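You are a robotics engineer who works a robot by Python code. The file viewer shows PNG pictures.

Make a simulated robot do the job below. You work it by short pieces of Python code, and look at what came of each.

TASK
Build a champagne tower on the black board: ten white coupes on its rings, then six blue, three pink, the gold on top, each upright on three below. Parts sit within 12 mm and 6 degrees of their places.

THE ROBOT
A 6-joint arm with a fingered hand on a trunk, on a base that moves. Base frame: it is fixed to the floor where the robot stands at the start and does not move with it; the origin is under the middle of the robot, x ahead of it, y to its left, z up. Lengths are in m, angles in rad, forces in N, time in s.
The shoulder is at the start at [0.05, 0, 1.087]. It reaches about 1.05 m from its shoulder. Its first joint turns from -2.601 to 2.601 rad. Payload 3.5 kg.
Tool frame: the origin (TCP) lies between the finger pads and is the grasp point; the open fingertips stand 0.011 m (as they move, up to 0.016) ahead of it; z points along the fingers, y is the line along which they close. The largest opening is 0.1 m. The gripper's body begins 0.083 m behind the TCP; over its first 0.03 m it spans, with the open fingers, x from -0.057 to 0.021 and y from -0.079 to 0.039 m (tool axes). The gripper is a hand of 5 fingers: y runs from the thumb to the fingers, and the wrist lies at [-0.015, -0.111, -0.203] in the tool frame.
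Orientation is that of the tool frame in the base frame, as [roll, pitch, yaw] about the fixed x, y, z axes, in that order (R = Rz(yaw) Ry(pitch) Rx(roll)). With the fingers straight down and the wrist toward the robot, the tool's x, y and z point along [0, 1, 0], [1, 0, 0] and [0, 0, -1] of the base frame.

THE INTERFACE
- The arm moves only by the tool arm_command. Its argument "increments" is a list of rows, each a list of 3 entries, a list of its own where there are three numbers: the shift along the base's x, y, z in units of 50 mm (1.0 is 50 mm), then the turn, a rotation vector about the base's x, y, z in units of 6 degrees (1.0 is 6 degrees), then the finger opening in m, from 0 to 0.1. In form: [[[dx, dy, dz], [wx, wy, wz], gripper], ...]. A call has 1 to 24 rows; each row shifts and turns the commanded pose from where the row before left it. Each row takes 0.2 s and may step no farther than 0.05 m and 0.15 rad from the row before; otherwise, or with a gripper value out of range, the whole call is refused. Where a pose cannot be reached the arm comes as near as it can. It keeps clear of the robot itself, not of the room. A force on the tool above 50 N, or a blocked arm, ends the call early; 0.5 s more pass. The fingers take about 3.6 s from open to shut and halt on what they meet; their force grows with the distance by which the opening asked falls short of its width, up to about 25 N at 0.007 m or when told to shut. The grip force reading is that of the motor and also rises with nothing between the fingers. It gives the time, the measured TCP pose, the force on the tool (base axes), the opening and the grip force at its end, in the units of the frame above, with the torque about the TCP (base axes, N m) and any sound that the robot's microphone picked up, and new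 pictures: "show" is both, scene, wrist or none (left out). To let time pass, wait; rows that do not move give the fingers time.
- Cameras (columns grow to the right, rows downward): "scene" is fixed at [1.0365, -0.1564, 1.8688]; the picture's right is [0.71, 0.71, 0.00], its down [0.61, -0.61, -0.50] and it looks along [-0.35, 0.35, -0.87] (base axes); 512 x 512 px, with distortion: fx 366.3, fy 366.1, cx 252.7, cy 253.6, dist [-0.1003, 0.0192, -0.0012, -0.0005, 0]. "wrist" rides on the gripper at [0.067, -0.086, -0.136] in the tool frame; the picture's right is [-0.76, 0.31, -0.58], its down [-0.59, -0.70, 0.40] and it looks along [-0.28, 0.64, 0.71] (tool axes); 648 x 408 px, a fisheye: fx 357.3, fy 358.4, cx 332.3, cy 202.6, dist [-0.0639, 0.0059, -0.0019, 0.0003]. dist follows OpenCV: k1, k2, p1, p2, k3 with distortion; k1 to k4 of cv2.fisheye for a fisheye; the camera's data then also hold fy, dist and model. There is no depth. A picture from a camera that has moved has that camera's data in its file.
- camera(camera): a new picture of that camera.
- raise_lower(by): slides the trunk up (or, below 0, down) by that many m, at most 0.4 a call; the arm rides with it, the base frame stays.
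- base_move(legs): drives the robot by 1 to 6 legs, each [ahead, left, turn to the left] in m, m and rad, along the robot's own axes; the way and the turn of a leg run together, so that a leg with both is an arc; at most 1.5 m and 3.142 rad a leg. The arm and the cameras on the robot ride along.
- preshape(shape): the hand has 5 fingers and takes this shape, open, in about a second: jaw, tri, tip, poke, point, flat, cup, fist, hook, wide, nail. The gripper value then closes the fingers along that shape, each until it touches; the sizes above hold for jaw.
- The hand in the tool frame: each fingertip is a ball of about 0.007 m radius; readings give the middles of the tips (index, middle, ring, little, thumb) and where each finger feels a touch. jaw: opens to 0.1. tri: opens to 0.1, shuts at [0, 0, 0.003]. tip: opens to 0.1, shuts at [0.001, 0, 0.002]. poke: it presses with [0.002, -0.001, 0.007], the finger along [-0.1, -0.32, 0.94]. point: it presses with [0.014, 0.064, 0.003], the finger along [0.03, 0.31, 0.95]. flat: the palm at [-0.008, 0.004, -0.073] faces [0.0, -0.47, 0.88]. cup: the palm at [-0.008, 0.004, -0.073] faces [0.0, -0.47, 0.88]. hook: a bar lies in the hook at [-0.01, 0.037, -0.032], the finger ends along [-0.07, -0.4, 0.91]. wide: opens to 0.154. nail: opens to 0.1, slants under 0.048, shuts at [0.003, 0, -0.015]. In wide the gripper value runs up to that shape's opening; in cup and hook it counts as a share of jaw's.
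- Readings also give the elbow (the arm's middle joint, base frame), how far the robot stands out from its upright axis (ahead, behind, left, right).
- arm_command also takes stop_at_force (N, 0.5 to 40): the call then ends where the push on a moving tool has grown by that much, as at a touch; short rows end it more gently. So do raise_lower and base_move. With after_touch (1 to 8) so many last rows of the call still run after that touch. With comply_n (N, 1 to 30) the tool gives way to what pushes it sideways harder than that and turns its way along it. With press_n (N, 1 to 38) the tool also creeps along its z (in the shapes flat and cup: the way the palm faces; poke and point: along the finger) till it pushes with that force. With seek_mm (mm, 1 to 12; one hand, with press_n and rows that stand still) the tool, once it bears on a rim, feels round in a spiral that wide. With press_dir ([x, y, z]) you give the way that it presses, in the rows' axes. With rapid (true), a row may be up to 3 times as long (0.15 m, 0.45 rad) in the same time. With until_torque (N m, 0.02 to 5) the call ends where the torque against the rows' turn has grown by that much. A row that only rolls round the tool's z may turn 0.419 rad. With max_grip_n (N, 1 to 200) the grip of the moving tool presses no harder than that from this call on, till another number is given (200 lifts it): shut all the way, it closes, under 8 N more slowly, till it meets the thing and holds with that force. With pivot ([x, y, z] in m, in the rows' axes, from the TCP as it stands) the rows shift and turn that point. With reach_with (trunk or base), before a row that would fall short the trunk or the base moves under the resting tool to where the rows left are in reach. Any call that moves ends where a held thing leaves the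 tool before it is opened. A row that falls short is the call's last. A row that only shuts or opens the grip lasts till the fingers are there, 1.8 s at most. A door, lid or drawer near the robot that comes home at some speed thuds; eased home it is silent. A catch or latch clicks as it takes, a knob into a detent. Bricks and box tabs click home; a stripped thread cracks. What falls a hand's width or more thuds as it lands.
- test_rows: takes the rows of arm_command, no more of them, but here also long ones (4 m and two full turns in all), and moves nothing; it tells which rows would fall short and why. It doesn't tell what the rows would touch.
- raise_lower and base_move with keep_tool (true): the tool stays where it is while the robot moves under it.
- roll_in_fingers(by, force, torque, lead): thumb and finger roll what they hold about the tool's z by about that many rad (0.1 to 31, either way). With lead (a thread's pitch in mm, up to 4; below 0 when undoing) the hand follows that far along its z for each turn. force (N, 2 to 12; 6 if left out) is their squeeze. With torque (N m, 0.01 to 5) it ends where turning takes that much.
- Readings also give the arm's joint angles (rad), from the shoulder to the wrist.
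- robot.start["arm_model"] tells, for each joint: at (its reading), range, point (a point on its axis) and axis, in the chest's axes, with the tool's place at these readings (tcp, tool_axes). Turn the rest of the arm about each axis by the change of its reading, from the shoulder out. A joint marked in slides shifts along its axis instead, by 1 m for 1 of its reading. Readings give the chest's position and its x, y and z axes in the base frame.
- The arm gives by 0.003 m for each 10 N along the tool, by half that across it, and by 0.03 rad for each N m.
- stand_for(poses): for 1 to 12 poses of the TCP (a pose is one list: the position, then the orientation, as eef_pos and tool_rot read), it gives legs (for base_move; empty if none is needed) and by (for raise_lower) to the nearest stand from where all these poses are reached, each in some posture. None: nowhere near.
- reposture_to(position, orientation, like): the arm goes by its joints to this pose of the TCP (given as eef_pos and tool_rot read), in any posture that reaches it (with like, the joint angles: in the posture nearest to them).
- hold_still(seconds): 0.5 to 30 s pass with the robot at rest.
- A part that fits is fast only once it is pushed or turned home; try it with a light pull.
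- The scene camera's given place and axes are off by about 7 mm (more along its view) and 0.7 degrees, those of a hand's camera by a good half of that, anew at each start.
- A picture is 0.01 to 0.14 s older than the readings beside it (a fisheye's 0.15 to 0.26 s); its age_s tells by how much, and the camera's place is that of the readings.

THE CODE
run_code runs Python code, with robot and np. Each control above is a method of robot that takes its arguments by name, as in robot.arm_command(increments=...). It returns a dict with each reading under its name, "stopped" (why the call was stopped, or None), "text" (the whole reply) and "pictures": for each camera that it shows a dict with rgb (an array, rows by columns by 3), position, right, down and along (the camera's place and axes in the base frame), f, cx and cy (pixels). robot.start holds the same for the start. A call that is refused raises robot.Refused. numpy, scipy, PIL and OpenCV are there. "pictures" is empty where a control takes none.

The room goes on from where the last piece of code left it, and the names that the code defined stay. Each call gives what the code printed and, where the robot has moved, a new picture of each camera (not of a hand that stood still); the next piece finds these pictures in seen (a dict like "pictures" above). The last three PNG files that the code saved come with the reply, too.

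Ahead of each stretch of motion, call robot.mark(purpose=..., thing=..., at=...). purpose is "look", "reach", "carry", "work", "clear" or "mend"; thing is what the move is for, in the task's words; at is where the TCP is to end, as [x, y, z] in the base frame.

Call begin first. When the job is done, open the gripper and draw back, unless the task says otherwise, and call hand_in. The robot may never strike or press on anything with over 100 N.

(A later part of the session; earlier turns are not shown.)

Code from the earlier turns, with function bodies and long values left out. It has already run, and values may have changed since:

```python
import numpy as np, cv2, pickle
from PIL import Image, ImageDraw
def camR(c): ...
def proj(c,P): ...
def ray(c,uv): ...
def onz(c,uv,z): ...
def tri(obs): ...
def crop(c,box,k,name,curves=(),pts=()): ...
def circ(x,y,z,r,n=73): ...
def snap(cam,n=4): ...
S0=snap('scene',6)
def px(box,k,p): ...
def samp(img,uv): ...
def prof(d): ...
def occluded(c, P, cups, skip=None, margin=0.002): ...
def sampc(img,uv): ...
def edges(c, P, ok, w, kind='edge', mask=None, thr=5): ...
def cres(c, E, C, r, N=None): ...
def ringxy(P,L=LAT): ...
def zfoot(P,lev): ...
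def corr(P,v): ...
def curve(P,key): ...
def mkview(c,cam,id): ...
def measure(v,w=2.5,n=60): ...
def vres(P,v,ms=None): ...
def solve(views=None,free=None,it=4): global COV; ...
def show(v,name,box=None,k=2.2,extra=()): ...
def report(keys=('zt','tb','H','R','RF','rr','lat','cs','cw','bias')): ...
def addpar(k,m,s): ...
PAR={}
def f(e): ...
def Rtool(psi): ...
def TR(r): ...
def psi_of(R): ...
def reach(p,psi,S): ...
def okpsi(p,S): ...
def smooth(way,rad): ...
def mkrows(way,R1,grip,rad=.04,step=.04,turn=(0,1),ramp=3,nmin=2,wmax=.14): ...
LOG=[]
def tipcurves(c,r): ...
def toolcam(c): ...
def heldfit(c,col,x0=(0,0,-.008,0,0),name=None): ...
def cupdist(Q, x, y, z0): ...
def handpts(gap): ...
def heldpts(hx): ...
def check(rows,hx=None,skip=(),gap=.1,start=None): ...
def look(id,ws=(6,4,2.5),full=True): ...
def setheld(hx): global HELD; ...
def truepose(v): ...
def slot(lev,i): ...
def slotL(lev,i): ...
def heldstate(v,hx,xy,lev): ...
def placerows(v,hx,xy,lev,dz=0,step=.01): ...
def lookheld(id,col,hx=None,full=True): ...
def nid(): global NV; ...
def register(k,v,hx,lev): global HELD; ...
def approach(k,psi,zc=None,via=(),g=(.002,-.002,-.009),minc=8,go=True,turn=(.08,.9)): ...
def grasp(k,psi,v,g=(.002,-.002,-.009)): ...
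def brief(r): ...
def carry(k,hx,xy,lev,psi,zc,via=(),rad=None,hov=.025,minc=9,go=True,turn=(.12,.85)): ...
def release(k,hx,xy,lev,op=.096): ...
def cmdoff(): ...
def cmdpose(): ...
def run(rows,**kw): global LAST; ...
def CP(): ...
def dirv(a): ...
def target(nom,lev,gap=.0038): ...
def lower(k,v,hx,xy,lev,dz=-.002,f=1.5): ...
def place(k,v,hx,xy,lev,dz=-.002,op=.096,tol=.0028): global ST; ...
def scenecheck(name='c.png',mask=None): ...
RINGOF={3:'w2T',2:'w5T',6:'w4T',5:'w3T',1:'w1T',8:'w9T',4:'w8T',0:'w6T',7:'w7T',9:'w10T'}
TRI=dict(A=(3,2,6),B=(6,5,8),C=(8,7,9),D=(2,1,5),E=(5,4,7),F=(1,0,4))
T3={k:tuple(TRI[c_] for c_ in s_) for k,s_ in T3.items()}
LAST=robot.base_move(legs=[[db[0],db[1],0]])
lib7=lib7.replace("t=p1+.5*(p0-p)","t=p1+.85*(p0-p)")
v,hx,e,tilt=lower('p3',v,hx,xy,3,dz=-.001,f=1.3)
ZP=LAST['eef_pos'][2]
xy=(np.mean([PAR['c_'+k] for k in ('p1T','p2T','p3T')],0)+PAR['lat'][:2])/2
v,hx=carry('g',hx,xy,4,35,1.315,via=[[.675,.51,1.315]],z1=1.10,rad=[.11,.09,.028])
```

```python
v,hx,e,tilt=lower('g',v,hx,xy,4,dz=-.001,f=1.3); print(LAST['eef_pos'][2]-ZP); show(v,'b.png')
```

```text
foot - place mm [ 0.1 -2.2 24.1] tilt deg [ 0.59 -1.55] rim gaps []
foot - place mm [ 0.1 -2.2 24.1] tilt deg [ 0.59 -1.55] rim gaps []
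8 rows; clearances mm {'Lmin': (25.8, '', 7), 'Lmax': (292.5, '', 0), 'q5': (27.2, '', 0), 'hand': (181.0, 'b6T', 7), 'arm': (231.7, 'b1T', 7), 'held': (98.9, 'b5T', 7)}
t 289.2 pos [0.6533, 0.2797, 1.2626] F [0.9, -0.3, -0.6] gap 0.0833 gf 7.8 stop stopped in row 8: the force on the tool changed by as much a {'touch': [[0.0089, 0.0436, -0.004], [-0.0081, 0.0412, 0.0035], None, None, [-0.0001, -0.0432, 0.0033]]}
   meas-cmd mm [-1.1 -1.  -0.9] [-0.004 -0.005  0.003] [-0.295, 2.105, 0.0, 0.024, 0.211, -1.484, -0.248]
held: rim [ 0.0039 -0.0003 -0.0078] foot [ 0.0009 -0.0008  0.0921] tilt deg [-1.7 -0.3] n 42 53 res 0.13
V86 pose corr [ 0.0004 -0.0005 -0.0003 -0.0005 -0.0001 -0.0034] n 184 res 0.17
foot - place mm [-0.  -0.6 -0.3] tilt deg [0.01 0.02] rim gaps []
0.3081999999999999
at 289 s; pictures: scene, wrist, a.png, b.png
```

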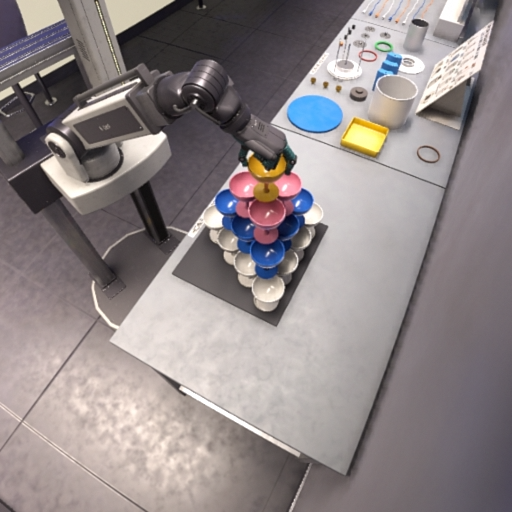

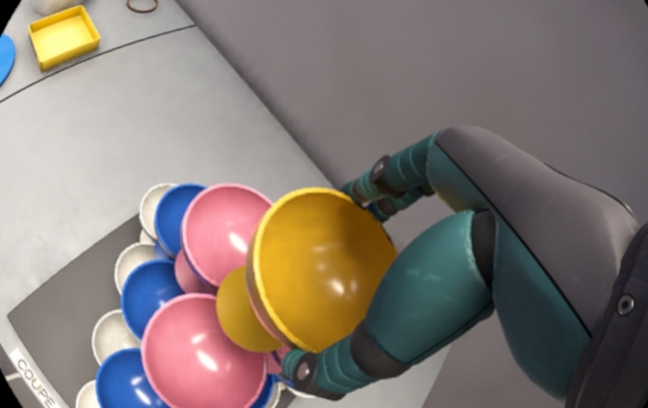

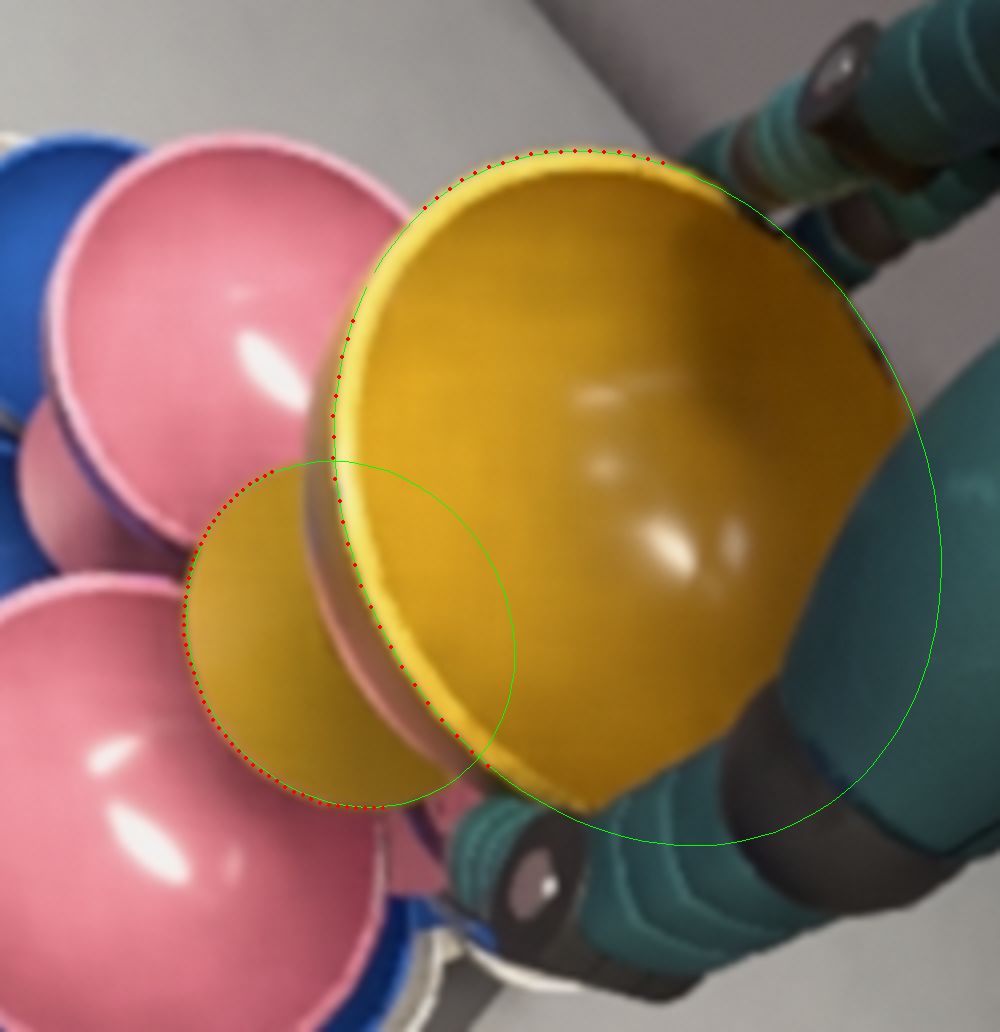

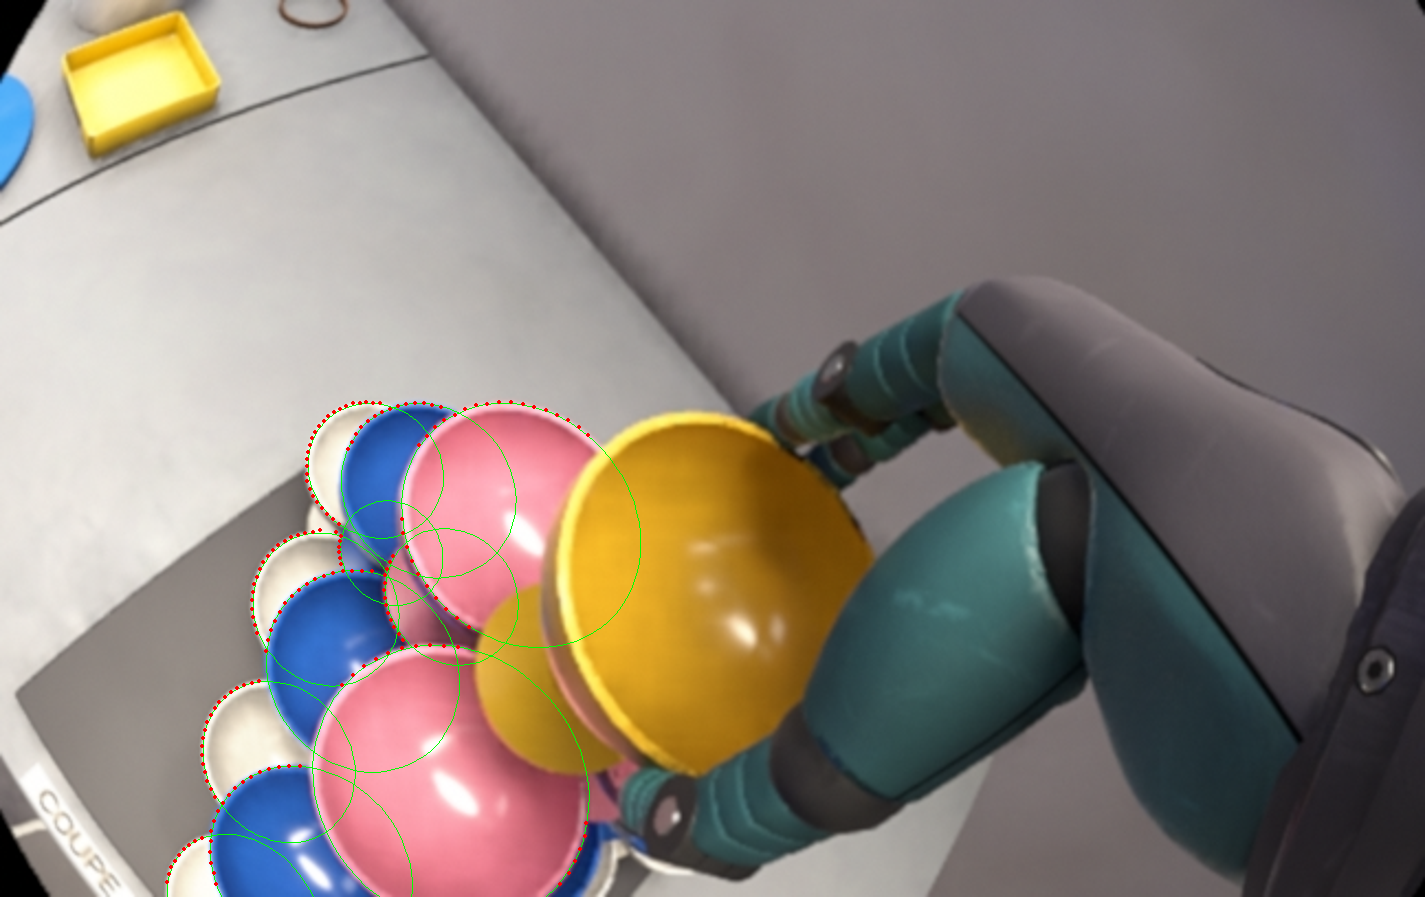

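```python
release('g',hx,xy,4,op=.1)
p0,R0=CP(); end=[.67,-.02,1.345]
rows,P=mkrows([[p0[0],p0[1],1.345],end],R0,.1,rad=.045)
res=check(rows,skip=['gT']); assert robot.test_rows(increments=rows)['text'].startswith('every')
robot.mark(purpose='clear',thing='champagne tower',at=end)
r=run(rows)
v=look(nid(),full=False); show(v,'b.png'); s=scenecheck()
EXP=0
NOM={k:slot(1,i) for i,k in RINGOF.items()}
NOM.update({k:slot(2,TRI[s_]) for k,s_ in dict(b3T='A',b2T='D',b6T='B',b5T='E',b4T='C',b1T='F').items()})
NOM.update({k:slot(3,T3[s_]) for k,s_ in dict(p1T='P',p2T='R',p3T='Q').items()}); NOM['gT']=PAR['lat'][:2]
print({k:round(float(np.linalg.norm(PAR['c_'+k]-q)*1000),1) for k,q in NOM.items()})
print('extra readings seen',set(k for l in LOG for k in l if k not in robot.start))
Image.fromarray(np.hstack([S0['rgb'],s['c']['rgb']]).astype(np.uint8)).resize((2048,1024),Image.LANCZOS).save('a.png')
```

```text
t 290.7 pos [0.6534, 0.2797, 1.2626] F [0.0, -0.5, 0.1] gap 0.0999 gf 0.0 stop  {'mean force': [-0.05, -0.13, -0.2]}
   meas-cmd mm [-1. -1. -1.] [-0.004 -0.003 -0.005] [-0.295, 2.105, 0.0, 0.024, 0.211, -1.484, -0.248]
held: rim [ 0.0039  0.0006 -0.0079] foot [ 0.0009 -0.0001  0.092 ] tilt deg [-1.74 -0.39] n 42 53 res 0.14
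V87 pose corr [ 0.0004 -0.0005 -0.0003 -0.0006 -0.0002 -0.0033] n 185 res 0.15
foot - place mm [ 0.6 -0.2 -0.1] tilt deg [-0.02 -0.05] rim gaps []
placed g [ 0.5 -0.3]
12 rows; clearances mm {'Lmin': (26.5, '', 0), 'Lmax': (235.9, '', 11), 'q5': (12.4, '', 11), 'hand': (85.4, 'p1T', 0), 'arm': (175.9, 'p2T', 0)}
t 294.2 pos [0.6707, -0.0192, 1.3448] F [0.7, -0.5, 0.3] gap 0.0999 gf 0.1 stop  {}
   meas-cmd mm [ 0.8  0.7 -0.3] [ 0.001 -0.002 -0.005] [0.379, 2.201, 0.0, 0.094, 0.56, -1.785, -0.731]
V88 pose corr [-0.0005  0.0006  0.0005 -0.0003  0.0009  0.0007] n 608 res 0.24
scene - model mm {'w2T': [-0.5, 1.2], 'w8T': [-0.8, 0.0], 'w7T': [-0.5, 0.3], 'w10T': [-0.0, 0.1], 'p1T': [0.7, 1.2], 'p3T': [0.8, -1.0], 'gT': [0.8, -1.1]}
{'w2T': 4.6, 'w5T': 1.0, 'w4T': 3.3, 'w3T': 1.0, 'w1T': 3.2, 'w9T': 2.6, 'w8T': 3.0, 'w6T': 4.4, 'w7T': 3.7, 'w10T': 6.6, 'b3T': 3.0, 'b2T': 3.3, 'b6T': 0.4, 'b5T': 3.2, 'b4T': 3.0, 'b1T': 4.7, 'p1T': 2.1, 'p2T': 1.9, 'p3T': 4.6, 'gT': 1.0}
extra readings seen {'stopped in row 8', 'stopped in row 4', 'stopped in row 2', 'mean force', "joints allow a turn about the tool's z of", 'touch'}
at 294 s; pictures: scene, wrist, b.png, c.png
```

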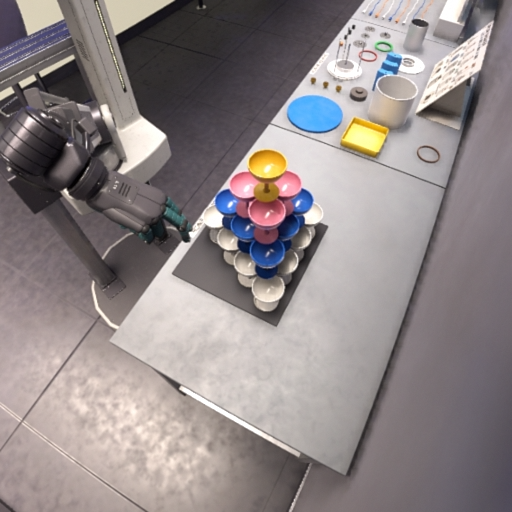

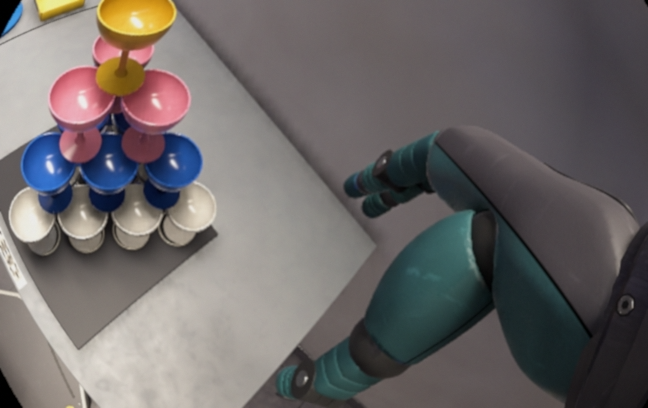

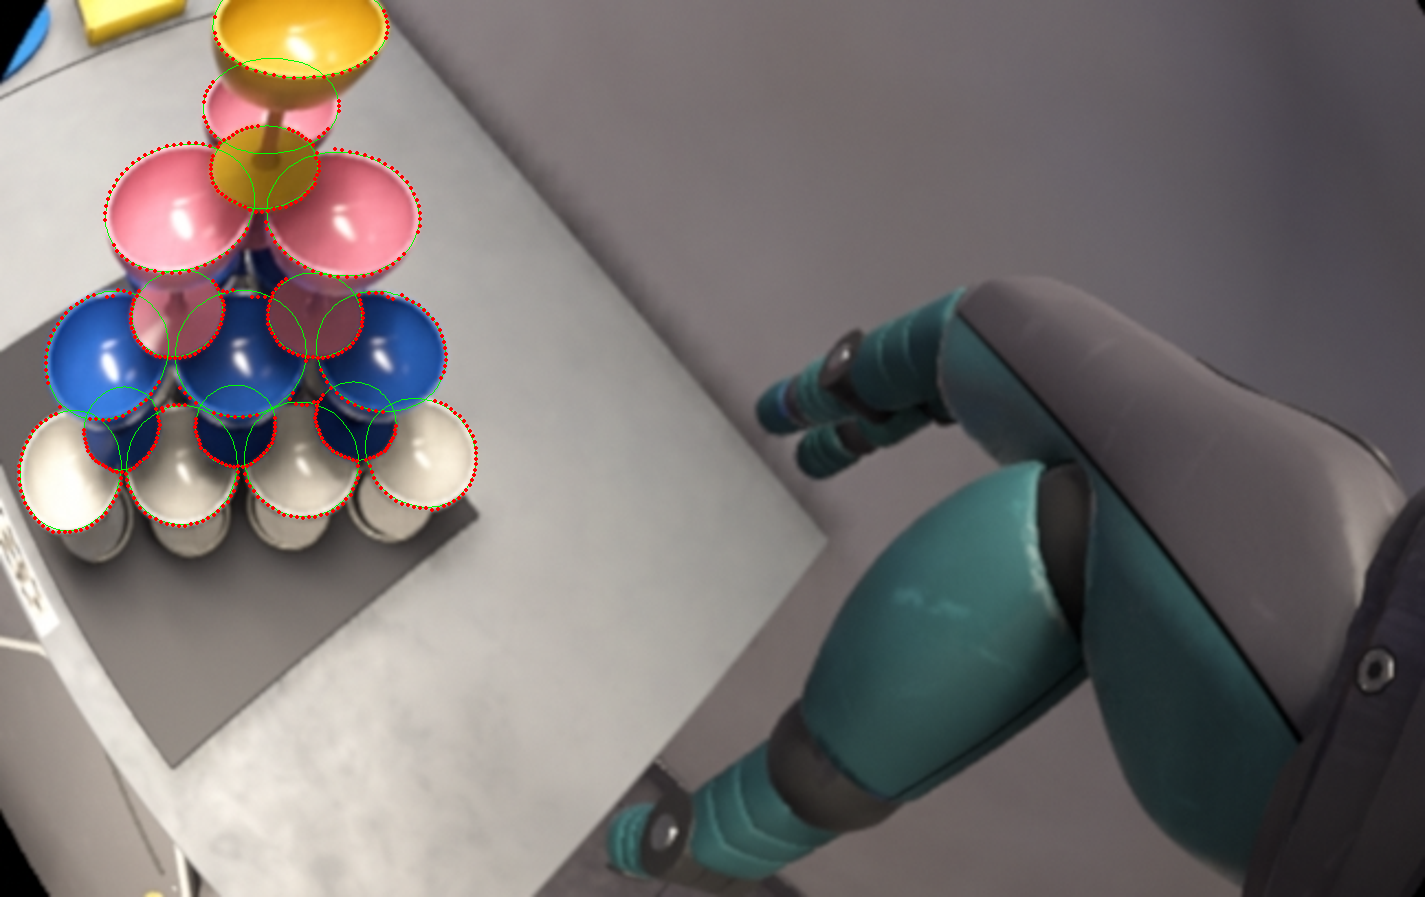

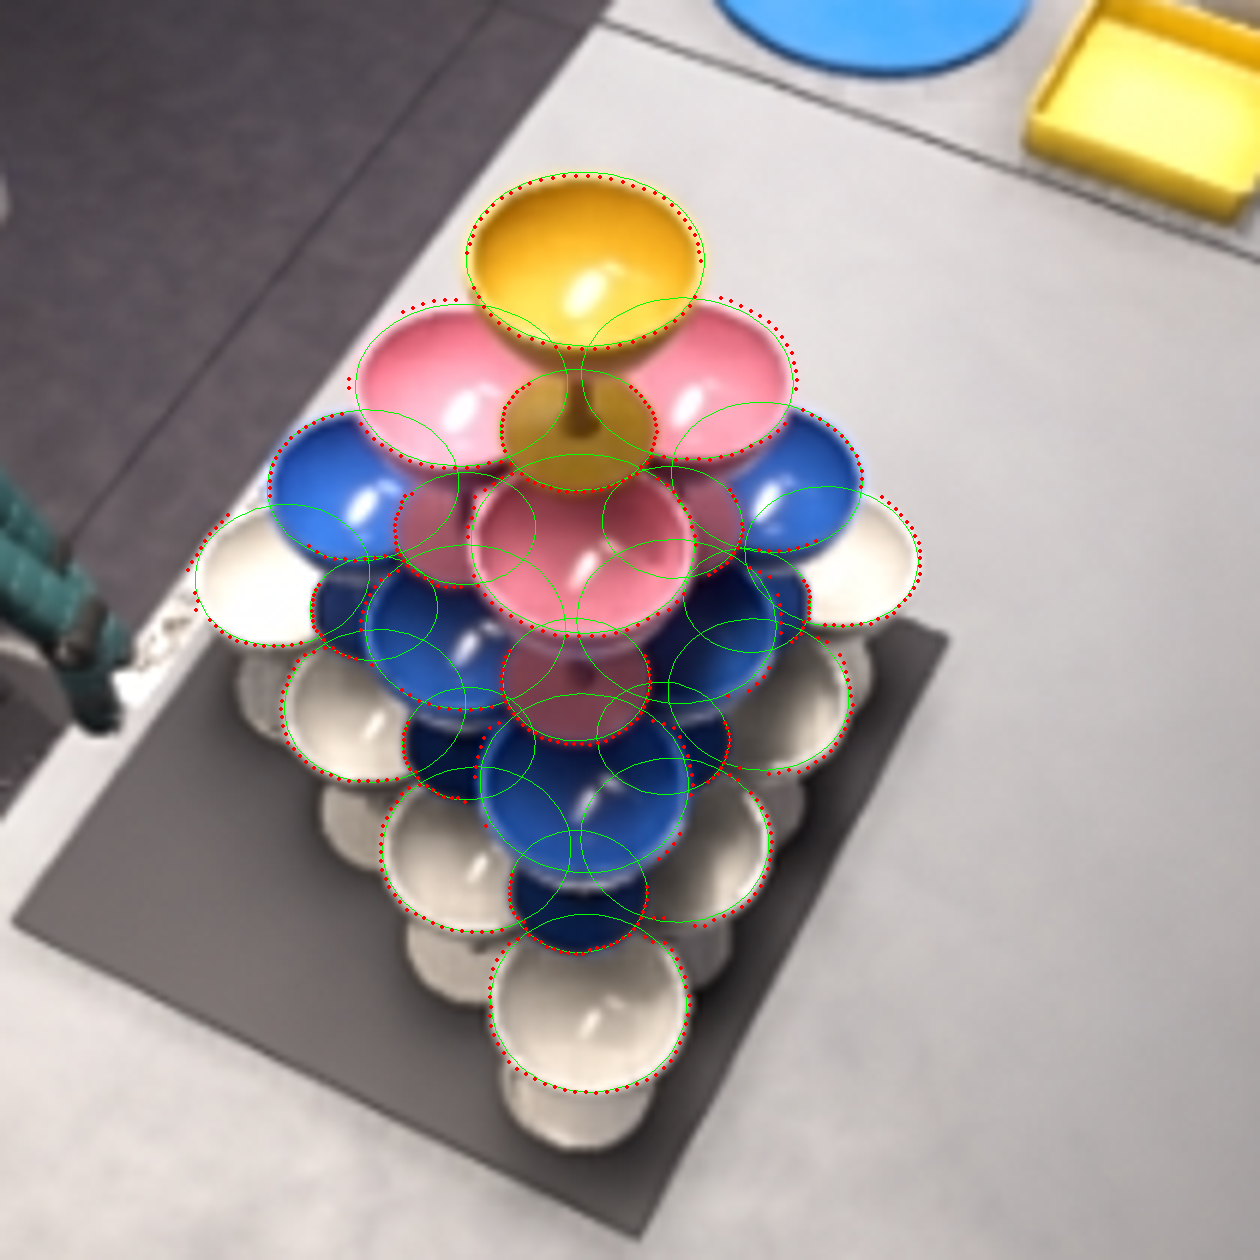

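Request:
hand_in()

```text
Handed in.
```

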